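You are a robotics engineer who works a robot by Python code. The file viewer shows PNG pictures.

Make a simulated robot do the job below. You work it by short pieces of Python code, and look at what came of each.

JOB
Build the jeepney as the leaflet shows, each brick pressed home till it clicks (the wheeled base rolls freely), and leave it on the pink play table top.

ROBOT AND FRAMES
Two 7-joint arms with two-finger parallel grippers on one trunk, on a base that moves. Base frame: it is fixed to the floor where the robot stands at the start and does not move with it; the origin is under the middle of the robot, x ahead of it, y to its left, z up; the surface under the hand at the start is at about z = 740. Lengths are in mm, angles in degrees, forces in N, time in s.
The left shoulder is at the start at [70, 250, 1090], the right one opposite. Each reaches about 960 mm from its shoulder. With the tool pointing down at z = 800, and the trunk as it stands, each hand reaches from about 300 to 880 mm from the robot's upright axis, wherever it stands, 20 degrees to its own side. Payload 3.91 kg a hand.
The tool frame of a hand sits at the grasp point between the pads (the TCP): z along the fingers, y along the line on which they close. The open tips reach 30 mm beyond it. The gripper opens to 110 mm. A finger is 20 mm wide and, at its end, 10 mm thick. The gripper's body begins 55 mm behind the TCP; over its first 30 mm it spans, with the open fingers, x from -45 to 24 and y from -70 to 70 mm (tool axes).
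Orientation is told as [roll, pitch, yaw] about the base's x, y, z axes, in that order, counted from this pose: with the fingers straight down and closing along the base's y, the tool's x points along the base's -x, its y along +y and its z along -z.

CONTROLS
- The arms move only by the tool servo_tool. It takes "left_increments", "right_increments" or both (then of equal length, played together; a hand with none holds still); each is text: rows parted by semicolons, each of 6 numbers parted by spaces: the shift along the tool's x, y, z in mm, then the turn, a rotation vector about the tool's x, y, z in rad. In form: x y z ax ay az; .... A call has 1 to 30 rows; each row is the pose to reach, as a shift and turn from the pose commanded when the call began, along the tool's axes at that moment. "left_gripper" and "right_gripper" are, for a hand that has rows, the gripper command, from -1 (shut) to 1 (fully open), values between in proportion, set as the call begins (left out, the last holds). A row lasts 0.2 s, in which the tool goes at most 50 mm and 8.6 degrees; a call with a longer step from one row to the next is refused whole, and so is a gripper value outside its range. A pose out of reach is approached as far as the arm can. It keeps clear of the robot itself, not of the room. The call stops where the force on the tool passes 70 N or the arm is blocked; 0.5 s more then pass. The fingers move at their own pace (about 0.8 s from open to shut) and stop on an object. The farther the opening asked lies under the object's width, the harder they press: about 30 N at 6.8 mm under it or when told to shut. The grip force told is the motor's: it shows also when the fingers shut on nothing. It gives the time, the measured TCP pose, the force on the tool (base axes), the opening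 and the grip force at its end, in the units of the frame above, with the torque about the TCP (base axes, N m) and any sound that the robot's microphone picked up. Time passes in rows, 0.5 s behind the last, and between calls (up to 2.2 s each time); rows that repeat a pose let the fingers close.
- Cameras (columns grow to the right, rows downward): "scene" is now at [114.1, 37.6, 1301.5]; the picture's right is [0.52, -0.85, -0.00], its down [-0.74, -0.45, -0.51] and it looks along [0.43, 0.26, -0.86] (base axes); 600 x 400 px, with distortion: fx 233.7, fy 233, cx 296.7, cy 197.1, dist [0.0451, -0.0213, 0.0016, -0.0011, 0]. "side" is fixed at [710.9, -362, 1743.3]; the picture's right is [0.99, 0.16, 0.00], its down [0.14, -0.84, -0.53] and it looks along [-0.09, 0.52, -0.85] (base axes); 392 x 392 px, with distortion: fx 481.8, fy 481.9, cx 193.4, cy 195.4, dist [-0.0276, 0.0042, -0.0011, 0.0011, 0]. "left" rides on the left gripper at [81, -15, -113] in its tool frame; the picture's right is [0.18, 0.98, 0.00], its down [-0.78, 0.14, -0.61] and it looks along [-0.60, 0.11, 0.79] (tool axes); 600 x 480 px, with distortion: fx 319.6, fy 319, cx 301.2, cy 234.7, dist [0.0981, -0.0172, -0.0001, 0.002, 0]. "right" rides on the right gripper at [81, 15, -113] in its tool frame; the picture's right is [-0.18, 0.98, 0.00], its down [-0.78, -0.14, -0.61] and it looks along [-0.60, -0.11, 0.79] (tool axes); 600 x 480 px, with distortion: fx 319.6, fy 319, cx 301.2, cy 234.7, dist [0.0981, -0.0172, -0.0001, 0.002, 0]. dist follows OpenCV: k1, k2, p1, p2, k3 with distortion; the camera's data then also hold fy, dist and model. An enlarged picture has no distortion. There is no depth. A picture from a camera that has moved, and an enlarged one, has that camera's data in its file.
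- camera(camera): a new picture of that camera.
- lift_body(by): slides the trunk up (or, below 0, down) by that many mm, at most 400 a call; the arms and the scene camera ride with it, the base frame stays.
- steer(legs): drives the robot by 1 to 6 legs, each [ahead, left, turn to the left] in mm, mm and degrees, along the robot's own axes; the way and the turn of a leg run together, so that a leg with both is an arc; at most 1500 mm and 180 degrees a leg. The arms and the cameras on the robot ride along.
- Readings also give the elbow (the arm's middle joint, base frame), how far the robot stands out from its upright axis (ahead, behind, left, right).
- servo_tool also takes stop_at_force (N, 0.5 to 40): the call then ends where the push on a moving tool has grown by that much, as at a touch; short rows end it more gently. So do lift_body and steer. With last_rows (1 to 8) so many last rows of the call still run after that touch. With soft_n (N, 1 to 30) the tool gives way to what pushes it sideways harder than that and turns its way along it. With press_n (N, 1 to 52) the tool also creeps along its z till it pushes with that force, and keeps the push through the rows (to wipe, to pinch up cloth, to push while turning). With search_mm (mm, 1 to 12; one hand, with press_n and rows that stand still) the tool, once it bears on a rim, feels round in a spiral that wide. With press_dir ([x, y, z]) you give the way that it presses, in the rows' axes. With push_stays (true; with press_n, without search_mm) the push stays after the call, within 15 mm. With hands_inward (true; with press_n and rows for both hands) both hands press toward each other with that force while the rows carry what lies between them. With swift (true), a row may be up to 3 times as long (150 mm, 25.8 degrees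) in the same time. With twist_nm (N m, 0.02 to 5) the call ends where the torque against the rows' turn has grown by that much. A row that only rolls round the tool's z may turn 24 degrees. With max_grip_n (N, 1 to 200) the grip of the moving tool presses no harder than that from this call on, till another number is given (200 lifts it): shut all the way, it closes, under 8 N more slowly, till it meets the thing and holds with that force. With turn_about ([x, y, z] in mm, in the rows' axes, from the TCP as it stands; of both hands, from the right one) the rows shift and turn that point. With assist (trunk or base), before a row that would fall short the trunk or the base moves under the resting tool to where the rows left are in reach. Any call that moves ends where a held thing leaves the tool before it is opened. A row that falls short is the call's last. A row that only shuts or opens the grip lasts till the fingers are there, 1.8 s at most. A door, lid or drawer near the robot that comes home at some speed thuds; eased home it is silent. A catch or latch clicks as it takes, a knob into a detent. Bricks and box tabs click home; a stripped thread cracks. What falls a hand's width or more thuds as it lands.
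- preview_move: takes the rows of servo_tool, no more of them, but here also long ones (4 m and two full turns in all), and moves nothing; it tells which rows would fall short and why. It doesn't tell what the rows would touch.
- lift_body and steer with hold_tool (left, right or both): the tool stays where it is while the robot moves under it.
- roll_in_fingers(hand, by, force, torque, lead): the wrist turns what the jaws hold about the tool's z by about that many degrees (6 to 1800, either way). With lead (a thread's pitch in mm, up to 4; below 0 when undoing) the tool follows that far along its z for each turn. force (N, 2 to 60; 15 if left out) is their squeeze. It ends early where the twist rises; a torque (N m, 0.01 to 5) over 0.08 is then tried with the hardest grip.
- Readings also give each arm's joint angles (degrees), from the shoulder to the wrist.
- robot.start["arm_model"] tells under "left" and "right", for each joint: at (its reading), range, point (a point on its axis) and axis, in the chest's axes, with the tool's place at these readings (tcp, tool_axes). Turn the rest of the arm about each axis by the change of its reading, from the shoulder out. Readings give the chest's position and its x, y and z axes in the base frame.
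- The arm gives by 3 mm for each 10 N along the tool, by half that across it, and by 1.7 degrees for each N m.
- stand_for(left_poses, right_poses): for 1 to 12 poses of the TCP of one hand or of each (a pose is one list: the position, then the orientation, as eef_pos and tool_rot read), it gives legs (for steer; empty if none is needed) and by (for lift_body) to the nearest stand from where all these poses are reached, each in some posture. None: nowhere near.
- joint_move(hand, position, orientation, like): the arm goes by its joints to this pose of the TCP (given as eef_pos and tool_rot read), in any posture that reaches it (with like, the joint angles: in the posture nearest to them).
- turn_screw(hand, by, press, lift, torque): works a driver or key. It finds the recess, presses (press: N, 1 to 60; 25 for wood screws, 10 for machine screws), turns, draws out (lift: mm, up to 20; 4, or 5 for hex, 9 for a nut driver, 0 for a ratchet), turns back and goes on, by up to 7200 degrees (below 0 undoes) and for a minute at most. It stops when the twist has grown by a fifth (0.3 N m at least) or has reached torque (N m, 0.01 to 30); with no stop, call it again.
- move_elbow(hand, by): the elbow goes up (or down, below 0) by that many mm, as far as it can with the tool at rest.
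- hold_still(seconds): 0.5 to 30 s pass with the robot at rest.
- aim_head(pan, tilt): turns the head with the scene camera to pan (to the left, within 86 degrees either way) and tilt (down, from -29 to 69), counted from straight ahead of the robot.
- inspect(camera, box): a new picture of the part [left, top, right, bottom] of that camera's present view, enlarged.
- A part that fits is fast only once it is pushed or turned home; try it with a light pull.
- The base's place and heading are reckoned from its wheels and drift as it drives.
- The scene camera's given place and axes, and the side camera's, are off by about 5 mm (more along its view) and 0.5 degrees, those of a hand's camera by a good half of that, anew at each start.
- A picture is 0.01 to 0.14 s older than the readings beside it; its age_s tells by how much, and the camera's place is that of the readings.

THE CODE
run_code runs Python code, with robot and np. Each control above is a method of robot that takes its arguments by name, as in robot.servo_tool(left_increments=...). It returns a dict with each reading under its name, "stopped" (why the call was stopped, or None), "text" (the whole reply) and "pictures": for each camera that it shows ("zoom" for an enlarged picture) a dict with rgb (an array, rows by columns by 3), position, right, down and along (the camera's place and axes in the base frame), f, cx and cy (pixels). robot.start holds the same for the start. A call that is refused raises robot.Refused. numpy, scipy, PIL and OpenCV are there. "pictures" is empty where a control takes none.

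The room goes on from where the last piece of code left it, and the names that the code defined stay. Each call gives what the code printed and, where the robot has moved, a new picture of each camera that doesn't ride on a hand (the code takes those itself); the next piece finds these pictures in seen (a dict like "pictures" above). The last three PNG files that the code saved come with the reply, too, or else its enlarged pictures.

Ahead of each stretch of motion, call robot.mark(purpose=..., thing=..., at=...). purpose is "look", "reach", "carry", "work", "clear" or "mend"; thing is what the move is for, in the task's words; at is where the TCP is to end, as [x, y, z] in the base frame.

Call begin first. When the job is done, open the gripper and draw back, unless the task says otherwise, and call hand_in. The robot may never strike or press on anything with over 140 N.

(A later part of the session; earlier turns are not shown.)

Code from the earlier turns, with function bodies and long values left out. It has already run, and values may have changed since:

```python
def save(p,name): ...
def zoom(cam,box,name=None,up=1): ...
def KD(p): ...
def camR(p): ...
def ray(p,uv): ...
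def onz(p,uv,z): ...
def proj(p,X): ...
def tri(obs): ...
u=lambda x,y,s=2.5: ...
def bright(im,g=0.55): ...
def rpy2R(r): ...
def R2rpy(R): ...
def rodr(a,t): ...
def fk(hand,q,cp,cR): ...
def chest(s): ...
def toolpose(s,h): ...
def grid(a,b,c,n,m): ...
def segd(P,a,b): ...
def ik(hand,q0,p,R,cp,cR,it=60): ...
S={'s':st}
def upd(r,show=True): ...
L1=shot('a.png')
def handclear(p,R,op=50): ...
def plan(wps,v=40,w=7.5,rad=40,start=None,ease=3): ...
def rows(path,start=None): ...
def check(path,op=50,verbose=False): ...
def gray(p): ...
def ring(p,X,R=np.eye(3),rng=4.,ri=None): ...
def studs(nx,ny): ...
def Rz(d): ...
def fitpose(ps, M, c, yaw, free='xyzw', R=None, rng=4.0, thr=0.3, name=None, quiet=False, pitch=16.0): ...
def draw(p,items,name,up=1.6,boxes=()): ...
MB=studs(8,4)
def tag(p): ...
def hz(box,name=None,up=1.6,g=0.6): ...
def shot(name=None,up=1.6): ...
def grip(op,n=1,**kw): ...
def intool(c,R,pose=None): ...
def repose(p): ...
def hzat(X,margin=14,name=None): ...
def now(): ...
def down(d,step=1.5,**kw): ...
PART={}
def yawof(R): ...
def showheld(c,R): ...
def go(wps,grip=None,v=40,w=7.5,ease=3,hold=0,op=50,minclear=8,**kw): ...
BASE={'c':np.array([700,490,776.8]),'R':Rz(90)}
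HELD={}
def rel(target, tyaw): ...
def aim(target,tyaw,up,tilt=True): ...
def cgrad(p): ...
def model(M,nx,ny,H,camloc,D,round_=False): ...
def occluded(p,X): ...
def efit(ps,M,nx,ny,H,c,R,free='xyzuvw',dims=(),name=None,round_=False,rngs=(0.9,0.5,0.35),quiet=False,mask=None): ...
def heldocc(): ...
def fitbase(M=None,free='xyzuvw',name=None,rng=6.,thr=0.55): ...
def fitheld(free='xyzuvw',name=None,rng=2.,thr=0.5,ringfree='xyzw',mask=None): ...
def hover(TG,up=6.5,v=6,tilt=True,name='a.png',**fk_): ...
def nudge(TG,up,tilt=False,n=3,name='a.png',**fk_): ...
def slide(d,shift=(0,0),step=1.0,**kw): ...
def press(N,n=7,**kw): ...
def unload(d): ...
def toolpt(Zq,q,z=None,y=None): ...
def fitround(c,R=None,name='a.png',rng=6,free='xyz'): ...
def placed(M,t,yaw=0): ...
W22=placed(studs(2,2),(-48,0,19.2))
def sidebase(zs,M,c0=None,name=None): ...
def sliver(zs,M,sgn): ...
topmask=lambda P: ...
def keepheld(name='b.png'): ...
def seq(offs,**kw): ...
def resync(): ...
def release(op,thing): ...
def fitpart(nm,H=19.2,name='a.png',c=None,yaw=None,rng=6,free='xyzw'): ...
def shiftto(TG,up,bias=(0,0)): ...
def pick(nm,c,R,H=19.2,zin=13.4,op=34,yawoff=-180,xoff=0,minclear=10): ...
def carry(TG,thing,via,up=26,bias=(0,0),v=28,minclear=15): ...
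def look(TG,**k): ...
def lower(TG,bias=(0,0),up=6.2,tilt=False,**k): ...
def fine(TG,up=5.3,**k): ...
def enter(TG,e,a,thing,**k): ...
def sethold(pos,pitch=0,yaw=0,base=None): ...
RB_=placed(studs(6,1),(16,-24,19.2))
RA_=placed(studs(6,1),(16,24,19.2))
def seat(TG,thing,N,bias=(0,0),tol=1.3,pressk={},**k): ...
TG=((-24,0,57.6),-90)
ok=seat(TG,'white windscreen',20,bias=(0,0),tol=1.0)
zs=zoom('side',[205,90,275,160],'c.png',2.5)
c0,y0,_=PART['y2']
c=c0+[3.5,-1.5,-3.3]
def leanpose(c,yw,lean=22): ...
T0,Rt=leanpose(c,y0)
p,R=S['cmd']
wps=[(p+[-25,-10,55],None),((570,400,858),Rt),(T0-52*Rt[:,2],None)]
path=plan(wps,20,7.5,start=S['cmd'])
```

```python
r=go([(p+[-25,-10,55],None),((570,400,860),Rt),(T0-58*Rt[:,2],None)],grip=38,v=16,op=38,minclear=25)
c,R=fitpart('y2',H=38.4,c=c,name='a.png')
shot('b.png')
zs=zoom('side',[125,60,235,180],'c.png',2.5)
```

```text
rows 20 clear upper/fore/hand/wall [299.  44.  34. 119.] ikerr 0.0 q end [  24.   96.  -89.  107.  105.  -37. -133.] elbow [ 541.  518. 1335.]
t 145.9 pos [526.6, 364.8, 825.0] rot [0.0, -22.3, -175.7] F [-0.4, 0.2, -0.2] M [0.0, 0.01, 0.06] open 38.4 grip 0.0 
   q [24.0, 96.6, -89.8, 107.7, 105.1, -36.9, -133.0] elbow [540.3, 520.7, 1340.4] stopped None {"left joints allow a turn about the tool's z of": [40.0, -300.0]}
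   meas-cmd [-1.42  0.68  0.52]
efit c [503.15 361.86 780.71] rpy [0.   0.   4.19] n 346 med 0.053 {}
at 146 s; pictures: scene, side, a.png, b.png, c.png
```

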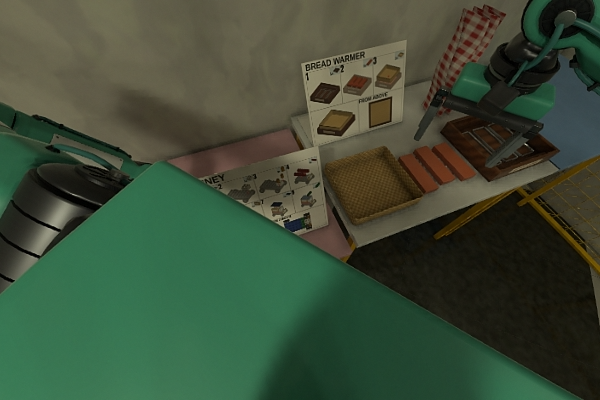

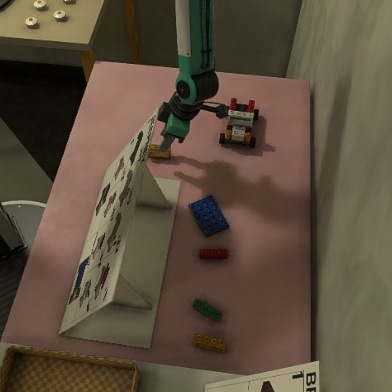

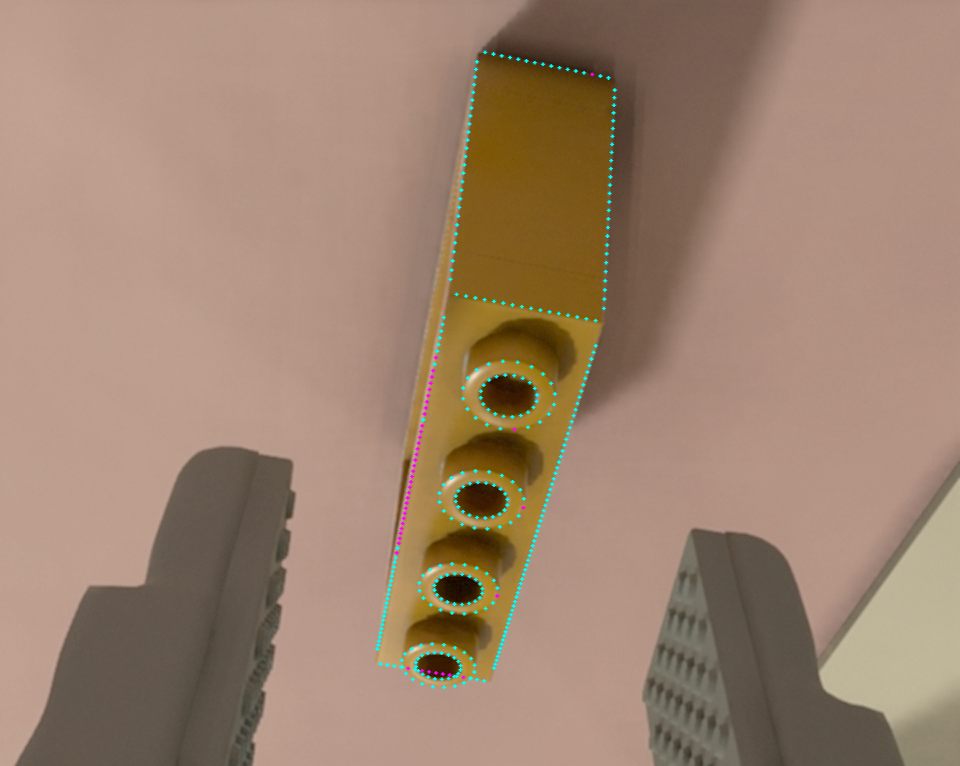

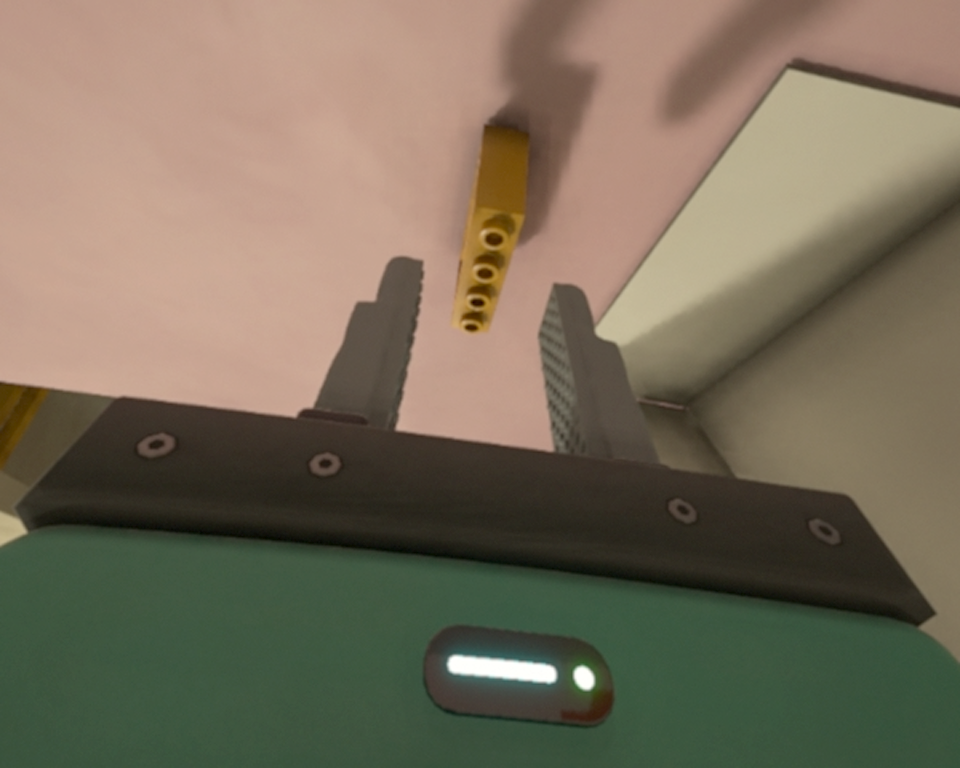

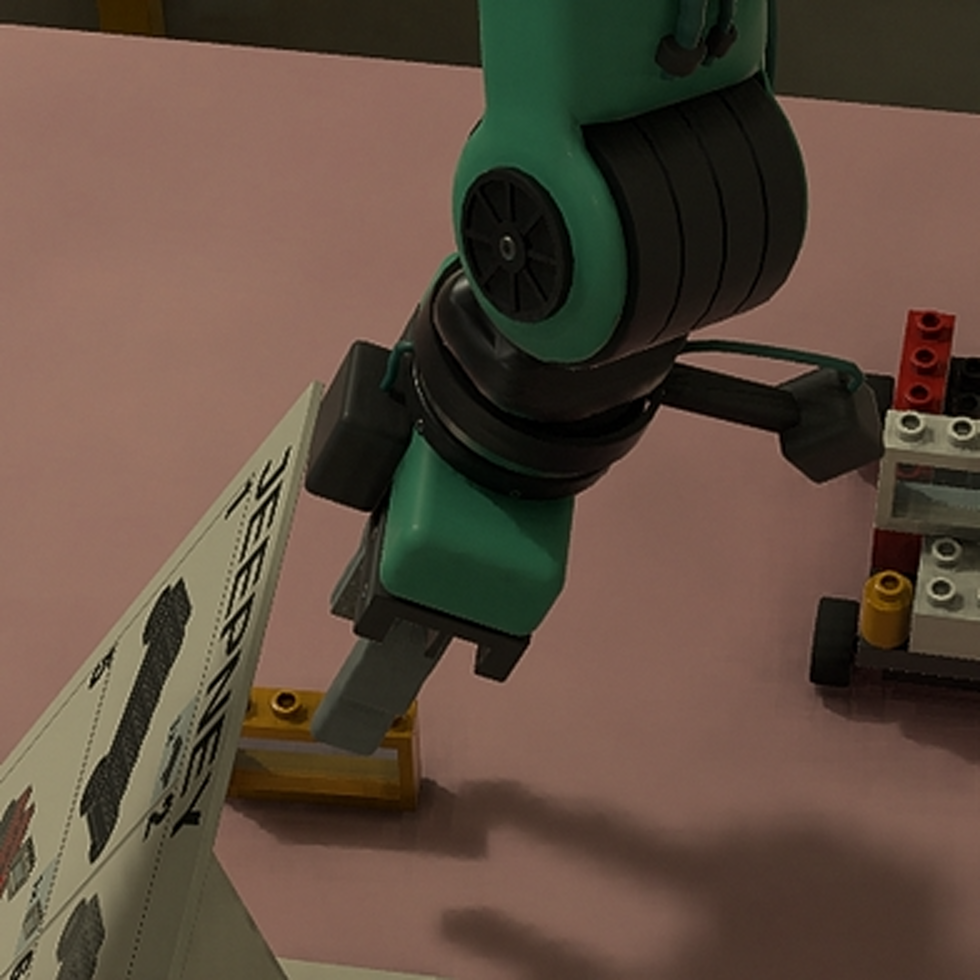

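```python
T0,Rt=leanpose(c,yawof(R))
r=go([(T0-30*Rt[:,2],Rt),(T0+[0,0,0.5],None)],v=6,w=2,op=38,stop_at_force=4,minclear=15)
c,R=fitpart('y2',H=38.4,c=c,yaw=yawof(R),rng=3,name='a.png'); h=showheld(c,R)
print('lowest tip corner above table',(S['cmd'][0]+now()[1]@[10.3,0,30])[2]-(c[2]-42.8))
```

```text
rows 12 clear upper/fore/hand/wall [270.  40.  34. 199.] ikerr 0.0 q end [  22.   90.  -92.  103.  101.  -32. -130.] elbow [ 550.  507. 1291.]
t 148.7 pos [502.5, 361.8, 773.1] rot [0.0, -22.3, -175.8] F [-0.5, 1.1, -0.3] M [0.03, 0.0, -0.01] open 38.4 grip 0.1 
   q [21.1, 89.9, -91.8, 104.1, 101.2, -31.5, -129.7] elbow [549.9, 504.9, 1294.4] stopped None {"left joints allow a turn about the tool's z of": [40.0, -300.0]}
   meas-cmd [-2.85 -0.22  0.89]
efit c [503.54 362.18 780.54] rpy [0.   0.   4.23] n 343 med 0.068 {}
   in tool [-4.82 -0.29 -7.03] [-0.01 22.3  -0.03]
lowest tip corner above table 2.8039354200972184
at 149 s; pictures: scene, side, a.png
```

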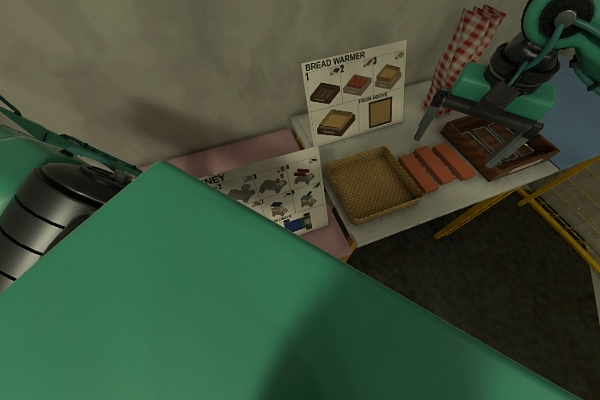

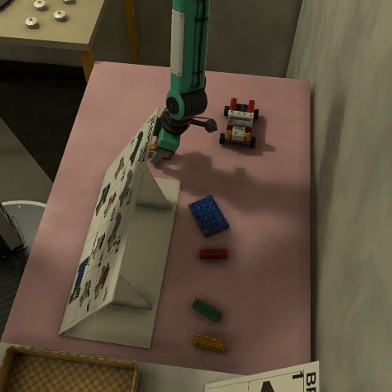

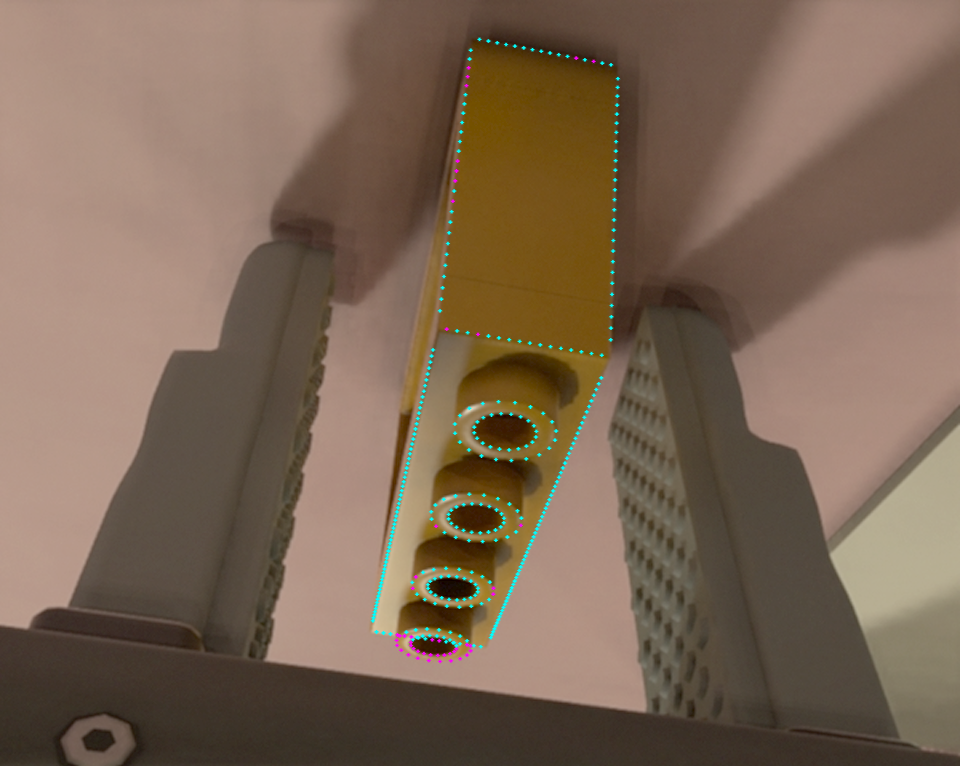

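```python
r=grip(0,2); h[0][1]=0; HELD.update(on=True,h=h,M=studs(4,1),n=(4,1),H=38.4,round=False); fitheld(name='a.png')
assert r['left_opening']>12
TG=((32,24,57.6),0); p=S['cmd'][0]; print(aim(*TG,0,False)[0],R2rpy(aim(*TG,0,False)[1]))
carry(TG,'yellow side window',[(p+[22,6,36],None),(p+[50,25,70],None),((640,515,856),'end')],up=24,bias=(0,0),v=22,minclear=20)
WW=placed(studs(1,4),(-24,0,57.6))
BASE['M']=np.vstack([MB[(MB[:,0]>0)&(np.abs(MB[:,1])<10)],RB_[1:]])
e,a=look(TG)
shot('c.png')
```

```text
t 149.5 pos [502.5, 361.3, 773.2] rot [-0.1, -22.4, -175.7] F [0.2, -0.2, -0.1] M [0.01, 0.02, 0.01] open 15.1 grip 30.0 
   q [21.1, 89.9, -91.7, 104.1, 101.3, -31.6, -129.7] elbow [549.9, 504.9, 1294.4] stopped None {'left_mean force': [0.21, 0.48, 0.1], 'right_mean force': [0.43, 0.06, -0.24], "left joints allow a turn about the tool's z of": [40.0, -300.0]}
efit c [503.87 361.74 780.54] rpy [ 0.08 -0.05  4.24] n 273 med 0.062 {}
   in tool [-4.56  0.16 -7.14] [-0.   22.45  0.02]
[674.28 517.5  825.81] [  0.   -22.   -89.28]
rows 20 clear upper/fore/hand/wall [272.  42.  40. 138.] ikerr 0.0 q end [  64.  106. -130.   80.  164.  -36. -122.] elbow [ 480.  575. 1341.]
t 154.0 pos [672.5, 516.5, 849.7] rot [-0.1, -21.7, -89.3] F [0.4, -0.5, -0.1] M [0.03, 0.04, 0.0] open 15.1 grip 29.9 
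   q [71.8, 109.1, -133.2, 80.9, 153.8, -36.8, -115.6] elbow [458.2, 589.2, 1336.1] stopped None {"left joints allow a turn about the tool's z of": [70.0, -290.0]}
   meas-cmd [-1.82 -0.94 -0.11]
fit c [698.83 486.21 775.34] rpy [ 0.17 -0.16 90.5 ] n 10 / 10 med/max err 0.11 0.22 score 0.98
efit c [698.84 486.21 775.38] rpy [ 0.18 -0.21 90.54] n 379 med 0.038 {}
efit c [674.44 516.03 858.22] rpy [ 0.02 -0.76 90.56] n 299 med 0.048 {}
   in tool [-4.43  0.09 -7.29] [-0.03 22.46  0.11]
   err top (along,across,up) [-1.65  0.39 25.05] bottom [-1.23  0.27 25.05] rot [-0.16 -0.55  0.02]
at 154 s; pictures: scene, side, b.png, a.png, c.png
```

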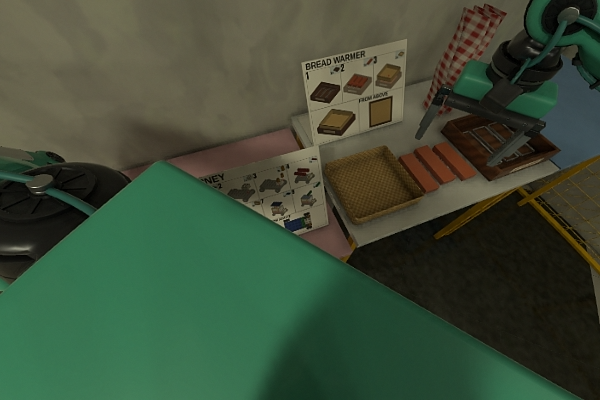

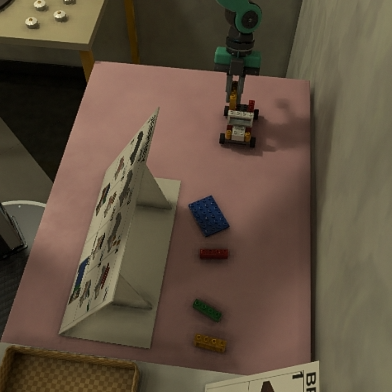

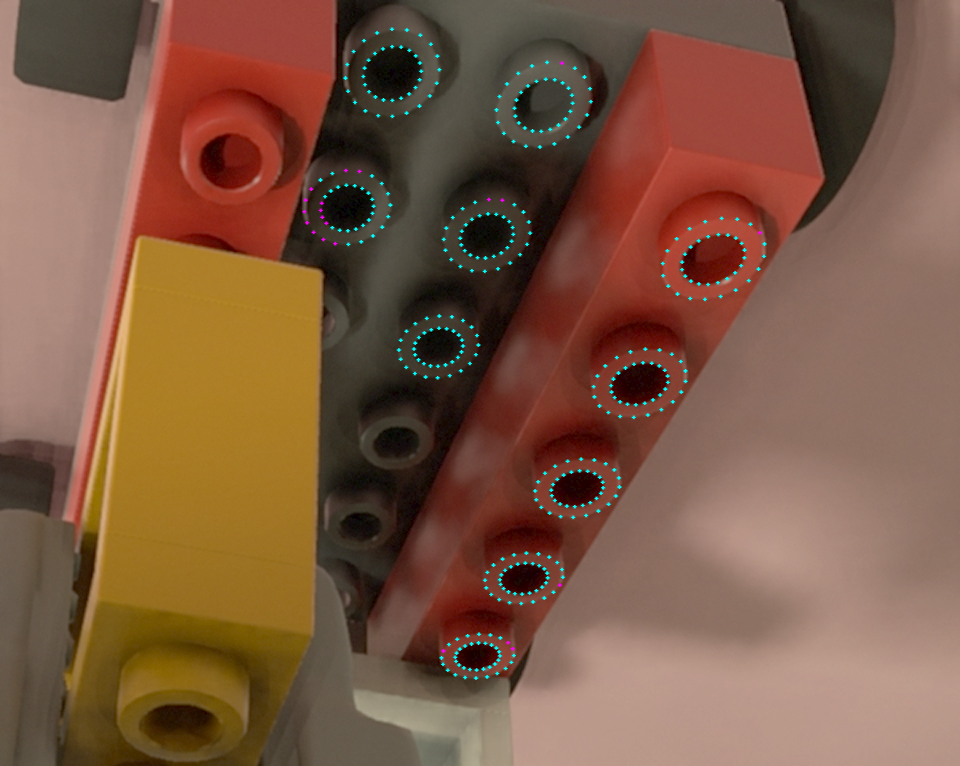

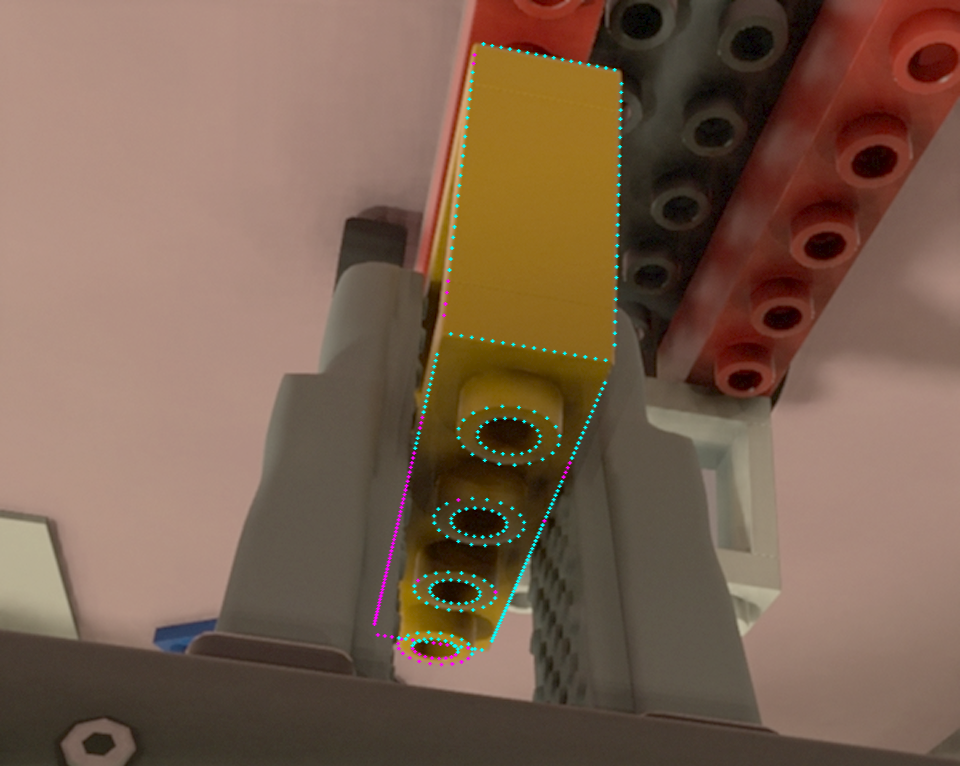

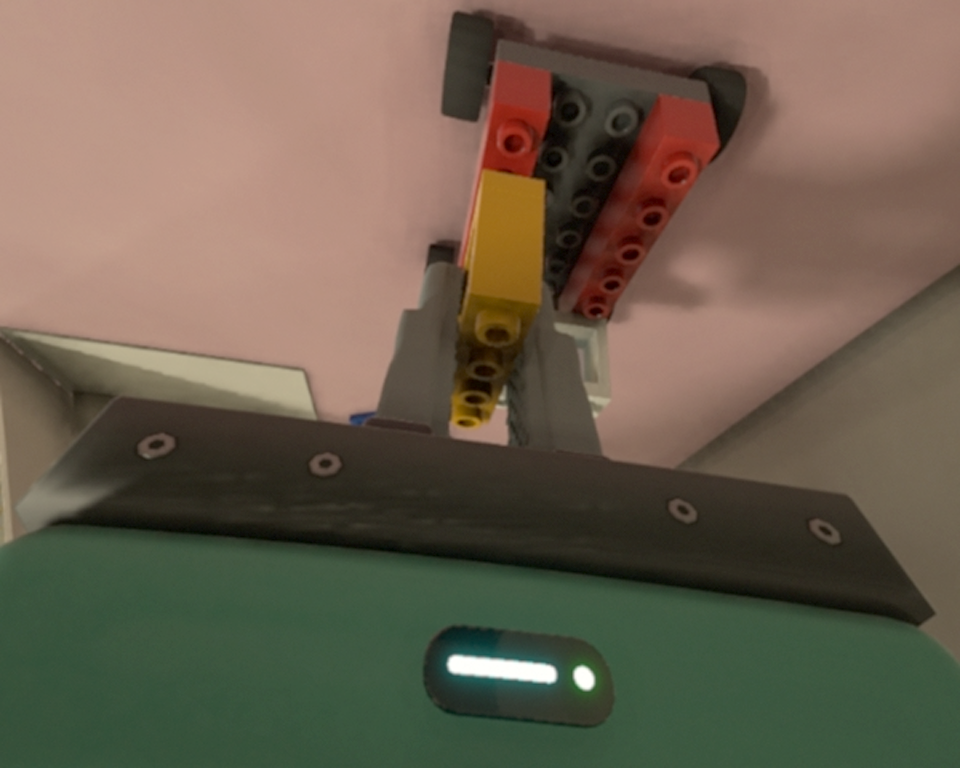

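```python
def vert(): return dict(press_dir=(S['cmd'][1].T@np.array([0,0,-1.])).round(4).tolist())
def seat(TG,thing,N,bias=(0,0),tol=1.0,tilt=False,**k):
    e,a=lower(TG,bias=bias,tilt=tilt,**k); L=HELD['n'][0]*8
    if np.hypot(e[0],e[1])>tol or abs(np.radians(a[2]))*L>0.35:
        e,a=fine(TG,**k)
    if np.hypot(e[0],e[1])>tol+0.3: print('NOT ALIGNED'); return False
    e,a=enter(TG,e,a,thing,**k)
    if e[2]<3.6 and abs(e[0])<0.8 and abs(e[1])<0.8:
        r=press(N,7,**vert()); look(TG,**k); return 'heard' in r
    print('NOT ENTERED'); return False
ok=seat(TG,'yellow side window',25,tilt=True); print(ok)
zs=zoom('side',[205,80,275,150],'c.png',2.5)
```

```text
rows 6 clear upper/fore/hand/wall [316. 262. 226. 138.] ikerr 0.0 q end [  78.  106. -141.   77.  158.  -37. -119.] elbow [ 471.  584. 1316.]
t 155.7 pos [672.8, 519.1, 831.8] rot [-0.4, -22.4, -89.1] F [0.5, -1.0, -0.9] M [0.0, -0.01, -0.02] open 15.1 grip 30.0 
   q [88.6, 110.9, -144.5, 77.0, 145.6, -39.7, -112.0] elbow [444.4, 598.9, 1303.6] stopped None {"left joints allow a turn about the tool's z of": [70.0, -290.0]}
   meas-cmd [-1.81  0.02  0.85]
fit c [698.89 485.81 775.73] rpy [ 0.2  -0.37 90.62] n 10 / 10 med/max err 0.08 0.45 score 0.96
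efit c [699.2  485.26 775.37] rpy [ 0.14 -0.2  90.61] n 364 med 0.042 {}
efit c [674.75 517.77 839.39] rpy [ 0.32 -0.08 90.6 ] n 297 med 0.048 {}
   in tool [-4.43  0.07 -7.3 ] [ 0.01 22.48  0.16]
   err top (along,across,up) [0.98 0.25 6.25] bottom [0.89 0.39 6.25] rot [ 0.19  0.12 -0.02]
t 156.5 pos [672.5, 518.8, 831.4] rot [-0.4, -22.4, -89.1] F [-0.4, -0.2, 0.4] M [-0.01, 0.02, 0.02] open 15.1 grip 29.6 
   q [90.1, 112.2, -143.8, 77.5, 141.9, -40.6, -109.6] elbow [437.5, 604.2, 1296.2] stopped None {"left joints allow a turn about the tool's z of": [70.0, -290.0]}
fit c [699.37 484.99 775.05] rpy [ 0.21 -0.42 90.52] n 10 / 10 med/max err 0.07 0.46 score 0.95
efit c [699.66 484.49 774.75] rpy [ 0.14 -0.22 90.53] n 367 med 0.034 {}
efit c [675.01 516.81 838.46] rpy [ 0.34 -0.06 90.59] n 293 med 0.045 {}
   in tool [-4.42  0.07 -7.32] [ 0.04 22.46  0.17]
   err top (along,across,up) [0.79 0.51 5.92] bottom [0.67 0.66 5.92] rot [0.2  0.16 0.06]
t 158.4 pos [673.2, 519.3, 827.9] rot [-0.5, -22.4, -89.1] F [0.3, -1.5, 2.7] M [-0.04, 0.0, -0.04] open 15.1 grip 29.9 
   q [91.0, 111.8, -144.9, 76.9, 142.3, -40.6, -109.9] elbow [439.7, 601.0, 1294.8] stopped stopped in row 7 (left hand): the force on the tool changed by as much as was asked; the commanded pose now lies on the row's line, as far along as the tool got {"left joints allow a turn about the tool's z of": [70.0, -290.0], 'stopped in row 7 (left hand)': "the force on the tool changed by as much as was asked; the commanded pose now lies on the row's line, as far along as the tool got"}
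   moved [ 0.7  0.5 -3.5] []
fit c [699.05 485.64 774.62] rpy [ 0.3  -0.34 90.66] n 10 / 10 med/max err 0.09 0.41 score 0.94
efit c [699.29 485.21 774.38] rpy [ 0.2 -0.2 90.7] n 365 med 0.038 {}
efit c [675.48 516.21 834.93] rpy [ 0.41 -0.08 90.56] n 297 med 0.051 {}
   in tool [-4.43  0.06 -7.29] [ 0.01 22.48  0.17]
   err top (along,across,up) [-0.51 -0.36  2.76] bottom [-0.6  -0.21  2.76] rot [ 0.2   0.12 -0.15]
t 160.0 pos [673.4, 515.7, 825.6] rot [-0.3, -22.5, -89.2] F [-2.8, 0.5, 22.2] M [-0.07, 0.13, -0.05] open 15.1 grip 30.3 
   q [91.9, 111.4, -146.0, 76.3, 142.9, -40.7, -110.3] elbow [442.1, 603.3, 1289.7] stopped None {'left_mean force': [-2.29, -0.05, 17.19], 'right_mean force': [-0.04, -0.15, -0.05], "left joints allow a turn about the tool's z of": [40.0, -290.0], 'heard': 'click'}
   moved [ 0.2 -3.6 -2.3]
fit c [699.1  485.78 775.75] rpy [ 0.14 -0.47 90.71] n 10 / 10 med/max err 0.13 0.60 score 0.94
efit c [699.36 485.18 775.49] rpy [ 0.14 -0.17 90.67] n 326 med 0.037 {}
efit c [675.49 516.06 832.6 ] rpy [ 0.21 -0.03 90.59] n 285 med 0.052 {}
   in tool [-4.57  0.09 -7.2 ] [-0.03 22.53  0.11]
   err top (along,across,up) [-0.67 -0.35 -0.64] bottom [-0.78 -0.3  -0.64] rot [ 0.07  0.14 -0.08]
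True
at 160 s; pictures: scene, side, b.png, a.png, c.png
```

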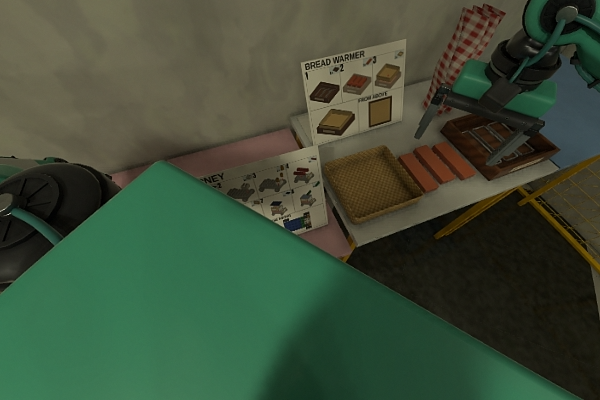

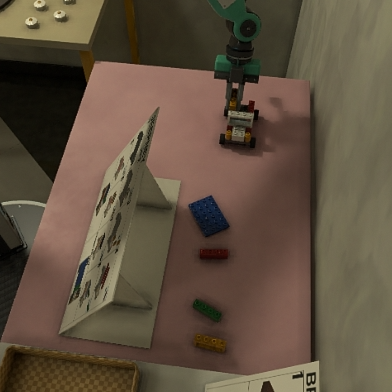

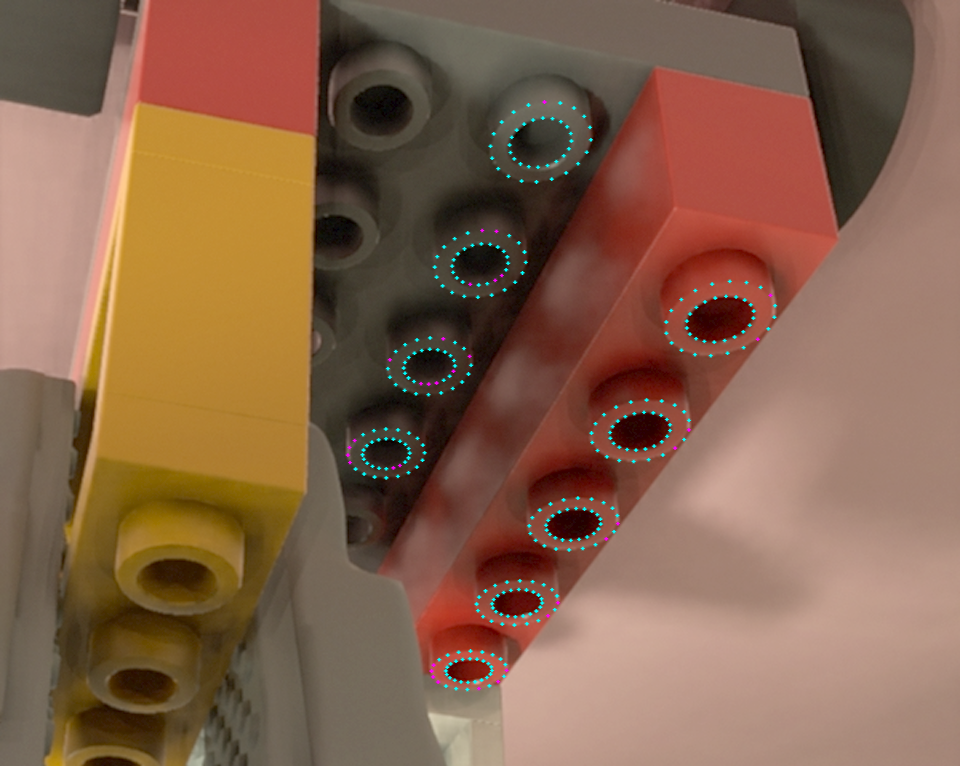

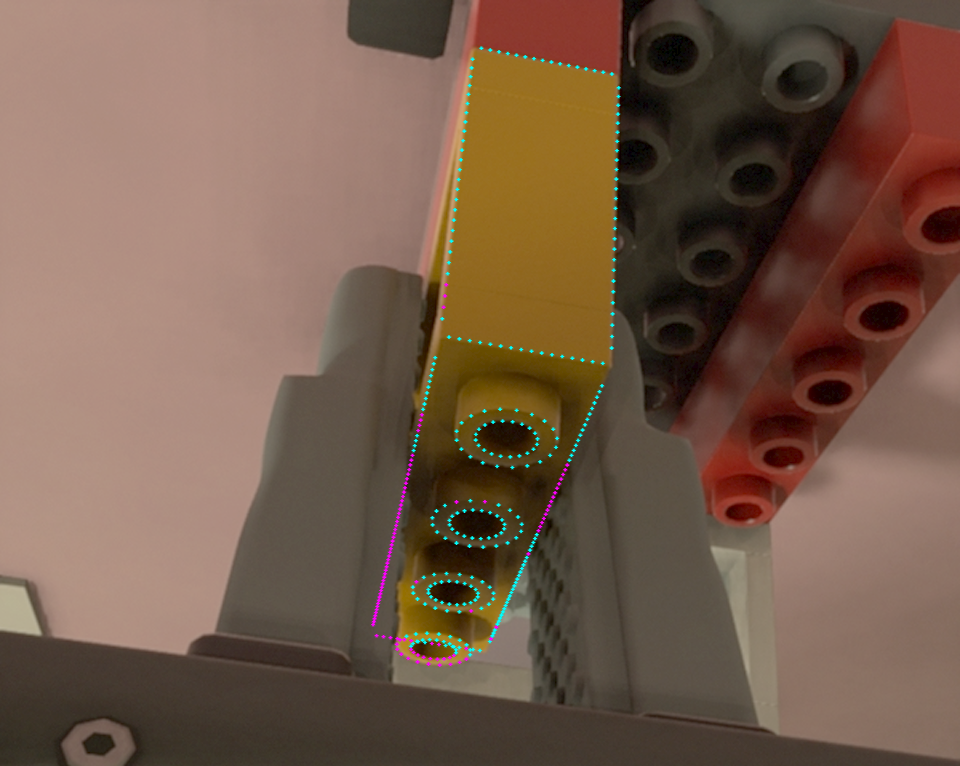

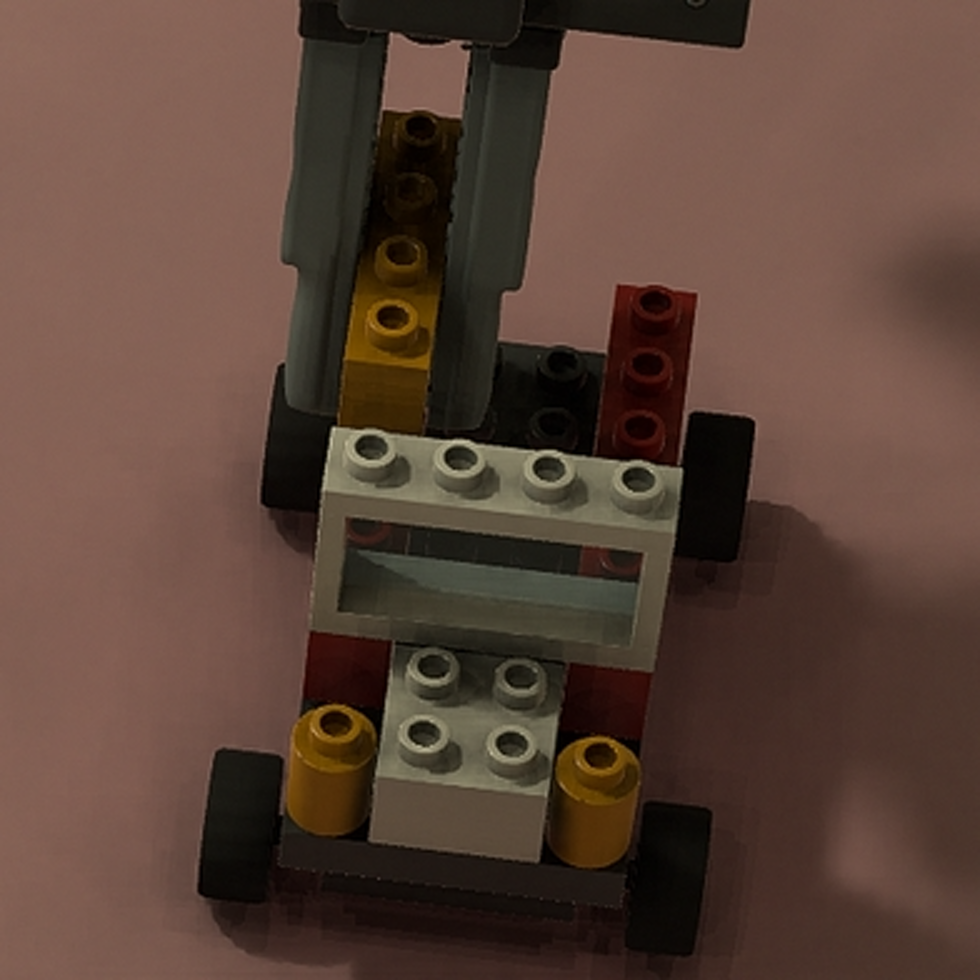

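```python
release(32,'yellow side window')
c0,y0,_=PART['y1']; c=c0+[3,-1.5,-2]
robot.mark(purpose='reach',thing='second yellow side window',at=[float(c[0]),float(c[1]),771])
p,R=S['cmd']
r=go([(p+[0,8,50],None)],v=8,op=32)
p,R=S['cmd']
wps=[(p+[10,-40,25],None),((735,150,880),[0,0,-40]),((c[0]+5,c[1]+10,850),[0,0,y0]),((c[0],c[1],828),None)]
path=plan(wps,36,7.5,start=S['cmd']); check(path,36,True); print(robot.preview_move(left_increments=rows(path,S['cmd']))['text'])
```

```text
t 160.9 pos [673.8, 518.3, 824.8] rot [-0.5, -22.4, -89.0] F [-1.0, 0.9, -2.2] M [0.02, 0.02, -0.02] open 15.1 grip 30.0 
   q [81.5, 107.8, -142.7, 77.3, 154.3, -37.6, -116.9] elbow [461.6, 585.9, 1308.9] stopped None {"left joints allow a turn about the tool's z of": [70.0, -290.0]}
t 161.7 pos [673.4, 517.6, 826.8] rot [-0.2, -22.5, -89.1] F [0.3, -0.4, 0.0] M [0.0, 0.03, 0.02] open 31.8 grip 0.1 
   q [81.6, 108.1, -142.6, 77.5, 154.2, -37.4, -117.2] elbow [461.4, 587.7, 1311.5] stopped None {'left_mean force': [0.12, -0.08, -0.65], 'right_mean force': [-0.18, -0.01, 0.2], "left joints allow a turn about the tool's z of": [70.0, -290.0]}
   resync [-0.64 -0.72  1.6 ]
rows 9 clear upper/fore/hand/wall [314. 260. 227. 137.] ikerr 0.0 q end [  72.  113. -128.   82.  148.  -41. -111.] elbow [ 441.  603. 1339.]
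t 163.7 pos [672.3, 525.7, 876.0] rot [-0.2, -22.5, -89.1] F [-0.2, -0.2, -0.4] M [-0.02, -0.01, 0.01] open 31.8 grip 0.0 
   q [74.6, 114.2, -129.1, 82.2, 144.6, -41.8, -109.7] elbow [429.2, 606.1, 1335.5] stopped None {"left joints allow a turn about the tool's z of": [80.0, -290.0]}
   meas-cmd [-2.4  0.9  0.2]
[676. 519. 879.] [  74.  113. -128.   82.  144.  -42. -108.] [ 435.  606. 1336.] [333. 274. 222. 136.   0.]
[683. 492. 895.] [  69.  113. -122.   86.  142.  -40. -103.] [ 440.  602. 1348.] [336. 258. 196. 131.   0.]
[689. 458. 899.] [  63.  111. -116.   91.  138.  -36.  -92.] [ 454.  592. 1358.] [335. 230. 166. 125.   0.]
[694. 423. 897.] [  56.  109. -109.   94.  132.  -32.  -77.] [ 475.  577. 1365.] [332. 199. 139. 119.   0.]
[699. 387. 895.] [  48.  106. -101.   97.  123.  -29.  -59.] [ 494.  561. 1366.] [327. 172. 123. 112.   0.]
[705. 352. 893.] [ 42. 103. -93.  99. 111. -29. -39.] [ 511.  547. 1361.] [319. 151. 118. 107.   0.]
[710. 317. 890.] [ 39. 100. -86. 100. 100. -33. -21.] [ 525.  535. 1347.] [309. 138. 110. 101.   0.]
[715. 281. 888.] [ 39.  96. -82. 100.  92. -39.  -7.] [ 539.  523. 1328.] [295. 134. 112.  96.   0.]
[721. 246. 886.] [ 41.  92. -79.  99.  86. -45.   5.] [ 552.  508. 1305.] [277. 135.  89.  92.   0.]
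[726. 210. 884.] [ 43.  87. -77.  98.  82. -52.  14.] [ 566.  488. 1281.] [256. 138.  84.  88.   0.]
[731. 175. 882.] [ 45.  81. -76.  95.  80. -59.  22.] [ 579.  464. 1257.] [231. 140.  85.  84.   0.]
[733. 139. 879.] [ 47.  76. -75.  92.  78. -64.  29.] [ 589.  437. 1235.] [207. 139.  83.  85.   0.]
[730. 104. 874.] [ 48.  72. -74.  91.  77. -66.  37.] [ 597.  413. 1218.] [186. 133.  75.  92.   0.]
[726.  68. 870.] [ 49.  68. -74.  89.  75. -68.  44.] [ 603.  387. 1202.] [165. 126.  68. 100.   0.]
[722.  33. 865.] [ 51.  63. -74.  86.  74. -70.  51.] [ 607.  359. 1188.] [145. 120.  61. 109.   0.]
[718.  -2. 861.] [ 52.  58. -74.  83.  72. -72.  57.] [ 609.  330. 1174.] [128. 113.  56. 117.   0.]
[714. -38. 856.] [ 53.  54. -73.  79.  71. -73.  63.] [ 609.  298. 1162.] [115. 105.  52. 123.   0.]
[710. -73. 851.] [ 54.  49. -73.  75.  70. -74.  69.] [ 607.  266. 1151.] [104.  97.  39. 130.   0.]
[705. -95. 834.] [ 54.  45. -74.  71.  69. -73.  71.] [ 602.  242. 1139.] [ 91.  83.  18. 136.   0.]
[704. -98. 828.] [ 54.  44. -74.  70.  69. -72.  71.] [ 600.  238. 1136.] [ 88.  79.  15. 138.   0.]
rows 20 clear upper/fore/hand/wall [88. 79. 15. 84.] ikerr 0.0 q end [ 54.  44. -74.  70.  69. -72.  71.] elbow [ 600.  238. 1136.]
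every row is in reach
at 164 s; pictures: scene, side
```

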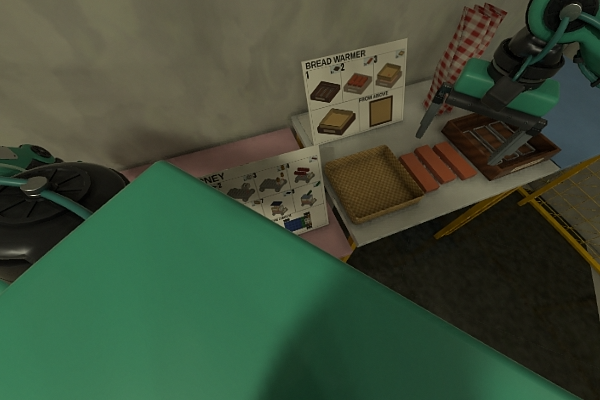

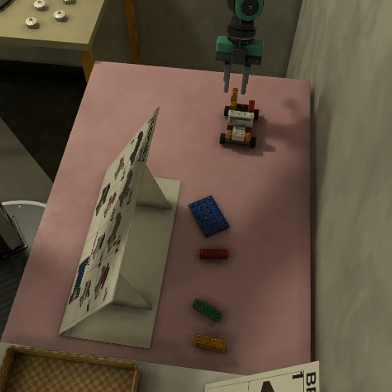

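```python
r=go([(p+[10,-40,25],None),((735,150,880),[0,0,-40]),((c[0]+4,c[1]+28,845),[0,0,y0])],grip=38,v=33,op=38,minclear=25)
c,R=fitpart('y1',H=38.4,c=c,name='a.png')
L5=shot('b.png')
zs=zoom('side',[150,230,330,392],'c.png',2.5)
```

```text
rows 21 clear upper/fore/hand/wall [101.  93.  43.  83.] ikerr 0.0 q end [ 53.  49. -73.  75.  70. -73.  71.] elbow [ 606.  268. 1148.]
t 168.3 pos [704.3, -69.4, 844.2] rot [0.0, 0.3, -5.3] F [0.2, -0.6, -0.5] M [0.02, 0.01, 0.0] open 38.1 grip 0.0 
   q [55.7, 50.2, -77.3, 77.2, 71.8, -71.6, 72.3] elbow [611.8, 269.5, 1159.8] stopped None {"left joints allow a turn about the tool's z of": [240.0, -100.0]}
   meas-cmd [-3.22  0.14 -0.8 ]
efit c [703.93 -99.05 782.5 ] rpy [ 0.    0.   -5.26] n 307 med 0.076 {}
at 168 s; pictures: scene, side, a.png, b.png, c.png
```

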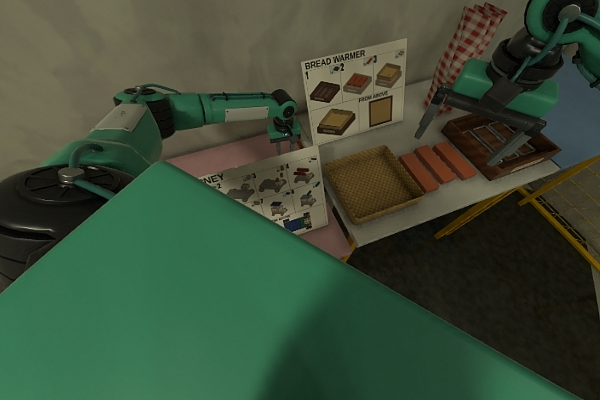

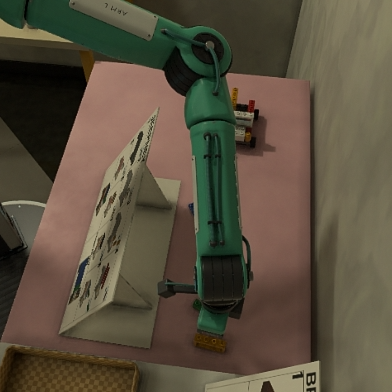

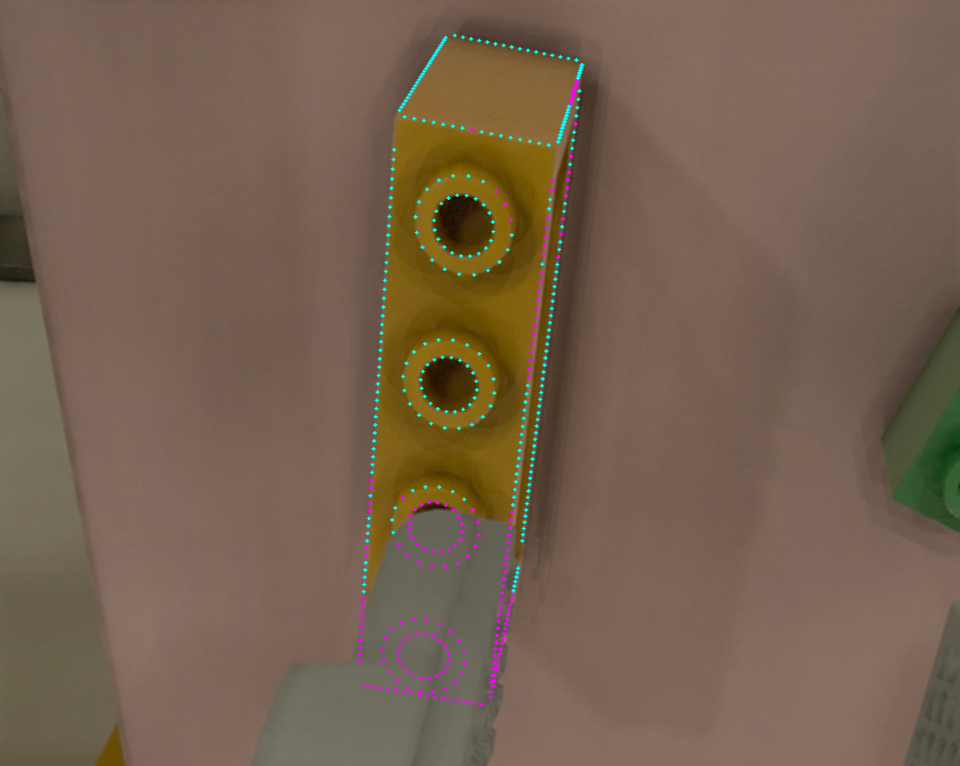

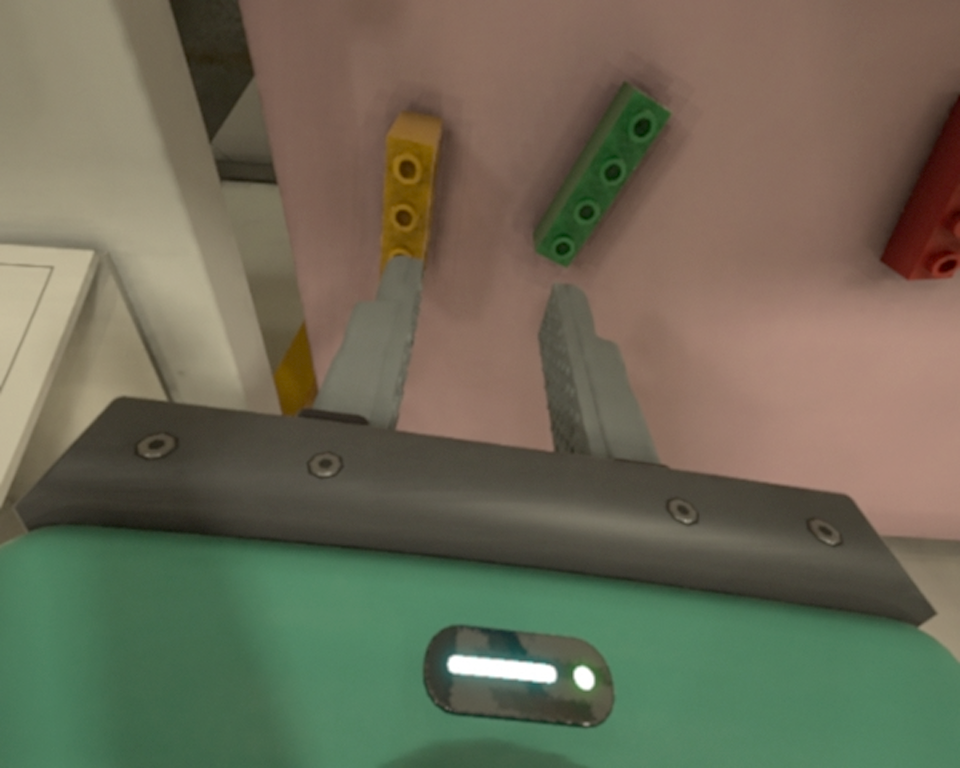

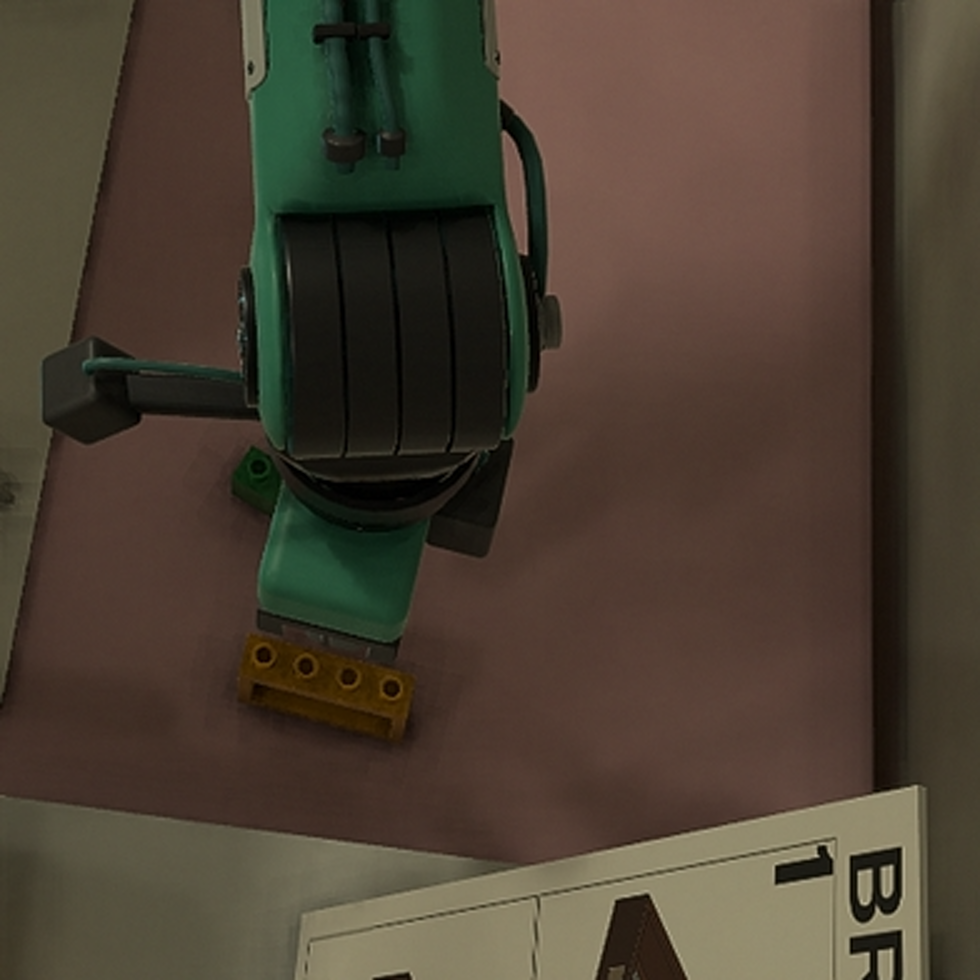

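```python
zs2=dict(zs,position=zs['position']+np.array([3.4,-2.5,0]))
cc=tri([(L5,u(95,250,1.6)),(zs2,u(301,913)),(L1,u(394,233,1.6))]); print(cc)
for zt in (790,800,810,820):
    print(zt,'hand',onz(L5,[u(110,0,1.6),u(243,400,1.6)],zt)[:,:2].round(1).tolist(),'side',onz(zs2,[u(20,798),u(480,858)],zt)[:,:2].round(1).tolist())
```

```text
(array([ 707.74, -186.69,  805.6 ]), [0.9, 0.8, 1.6])
790 hand [[646.1, -170.0], [778.3, -164.4]] side [[603.0, -162.3], [766.1, -156.0]]
800 hand [[645.1, -164.4], [769.3, -159.1]] side [[604.2, -164.4], [765.5, -158.2]]
810 hand [[644.0, -158.7], [760.4, -153.8]] side [[605.3, -166.5], [765.0, -160.4]]
820 hand [[643.0, -153.1], [751.4, -148.5]] side [[606.5, -168.6], [764.4, -162.6]]
at 168 s; pictures: none, as the robot has not moved
```

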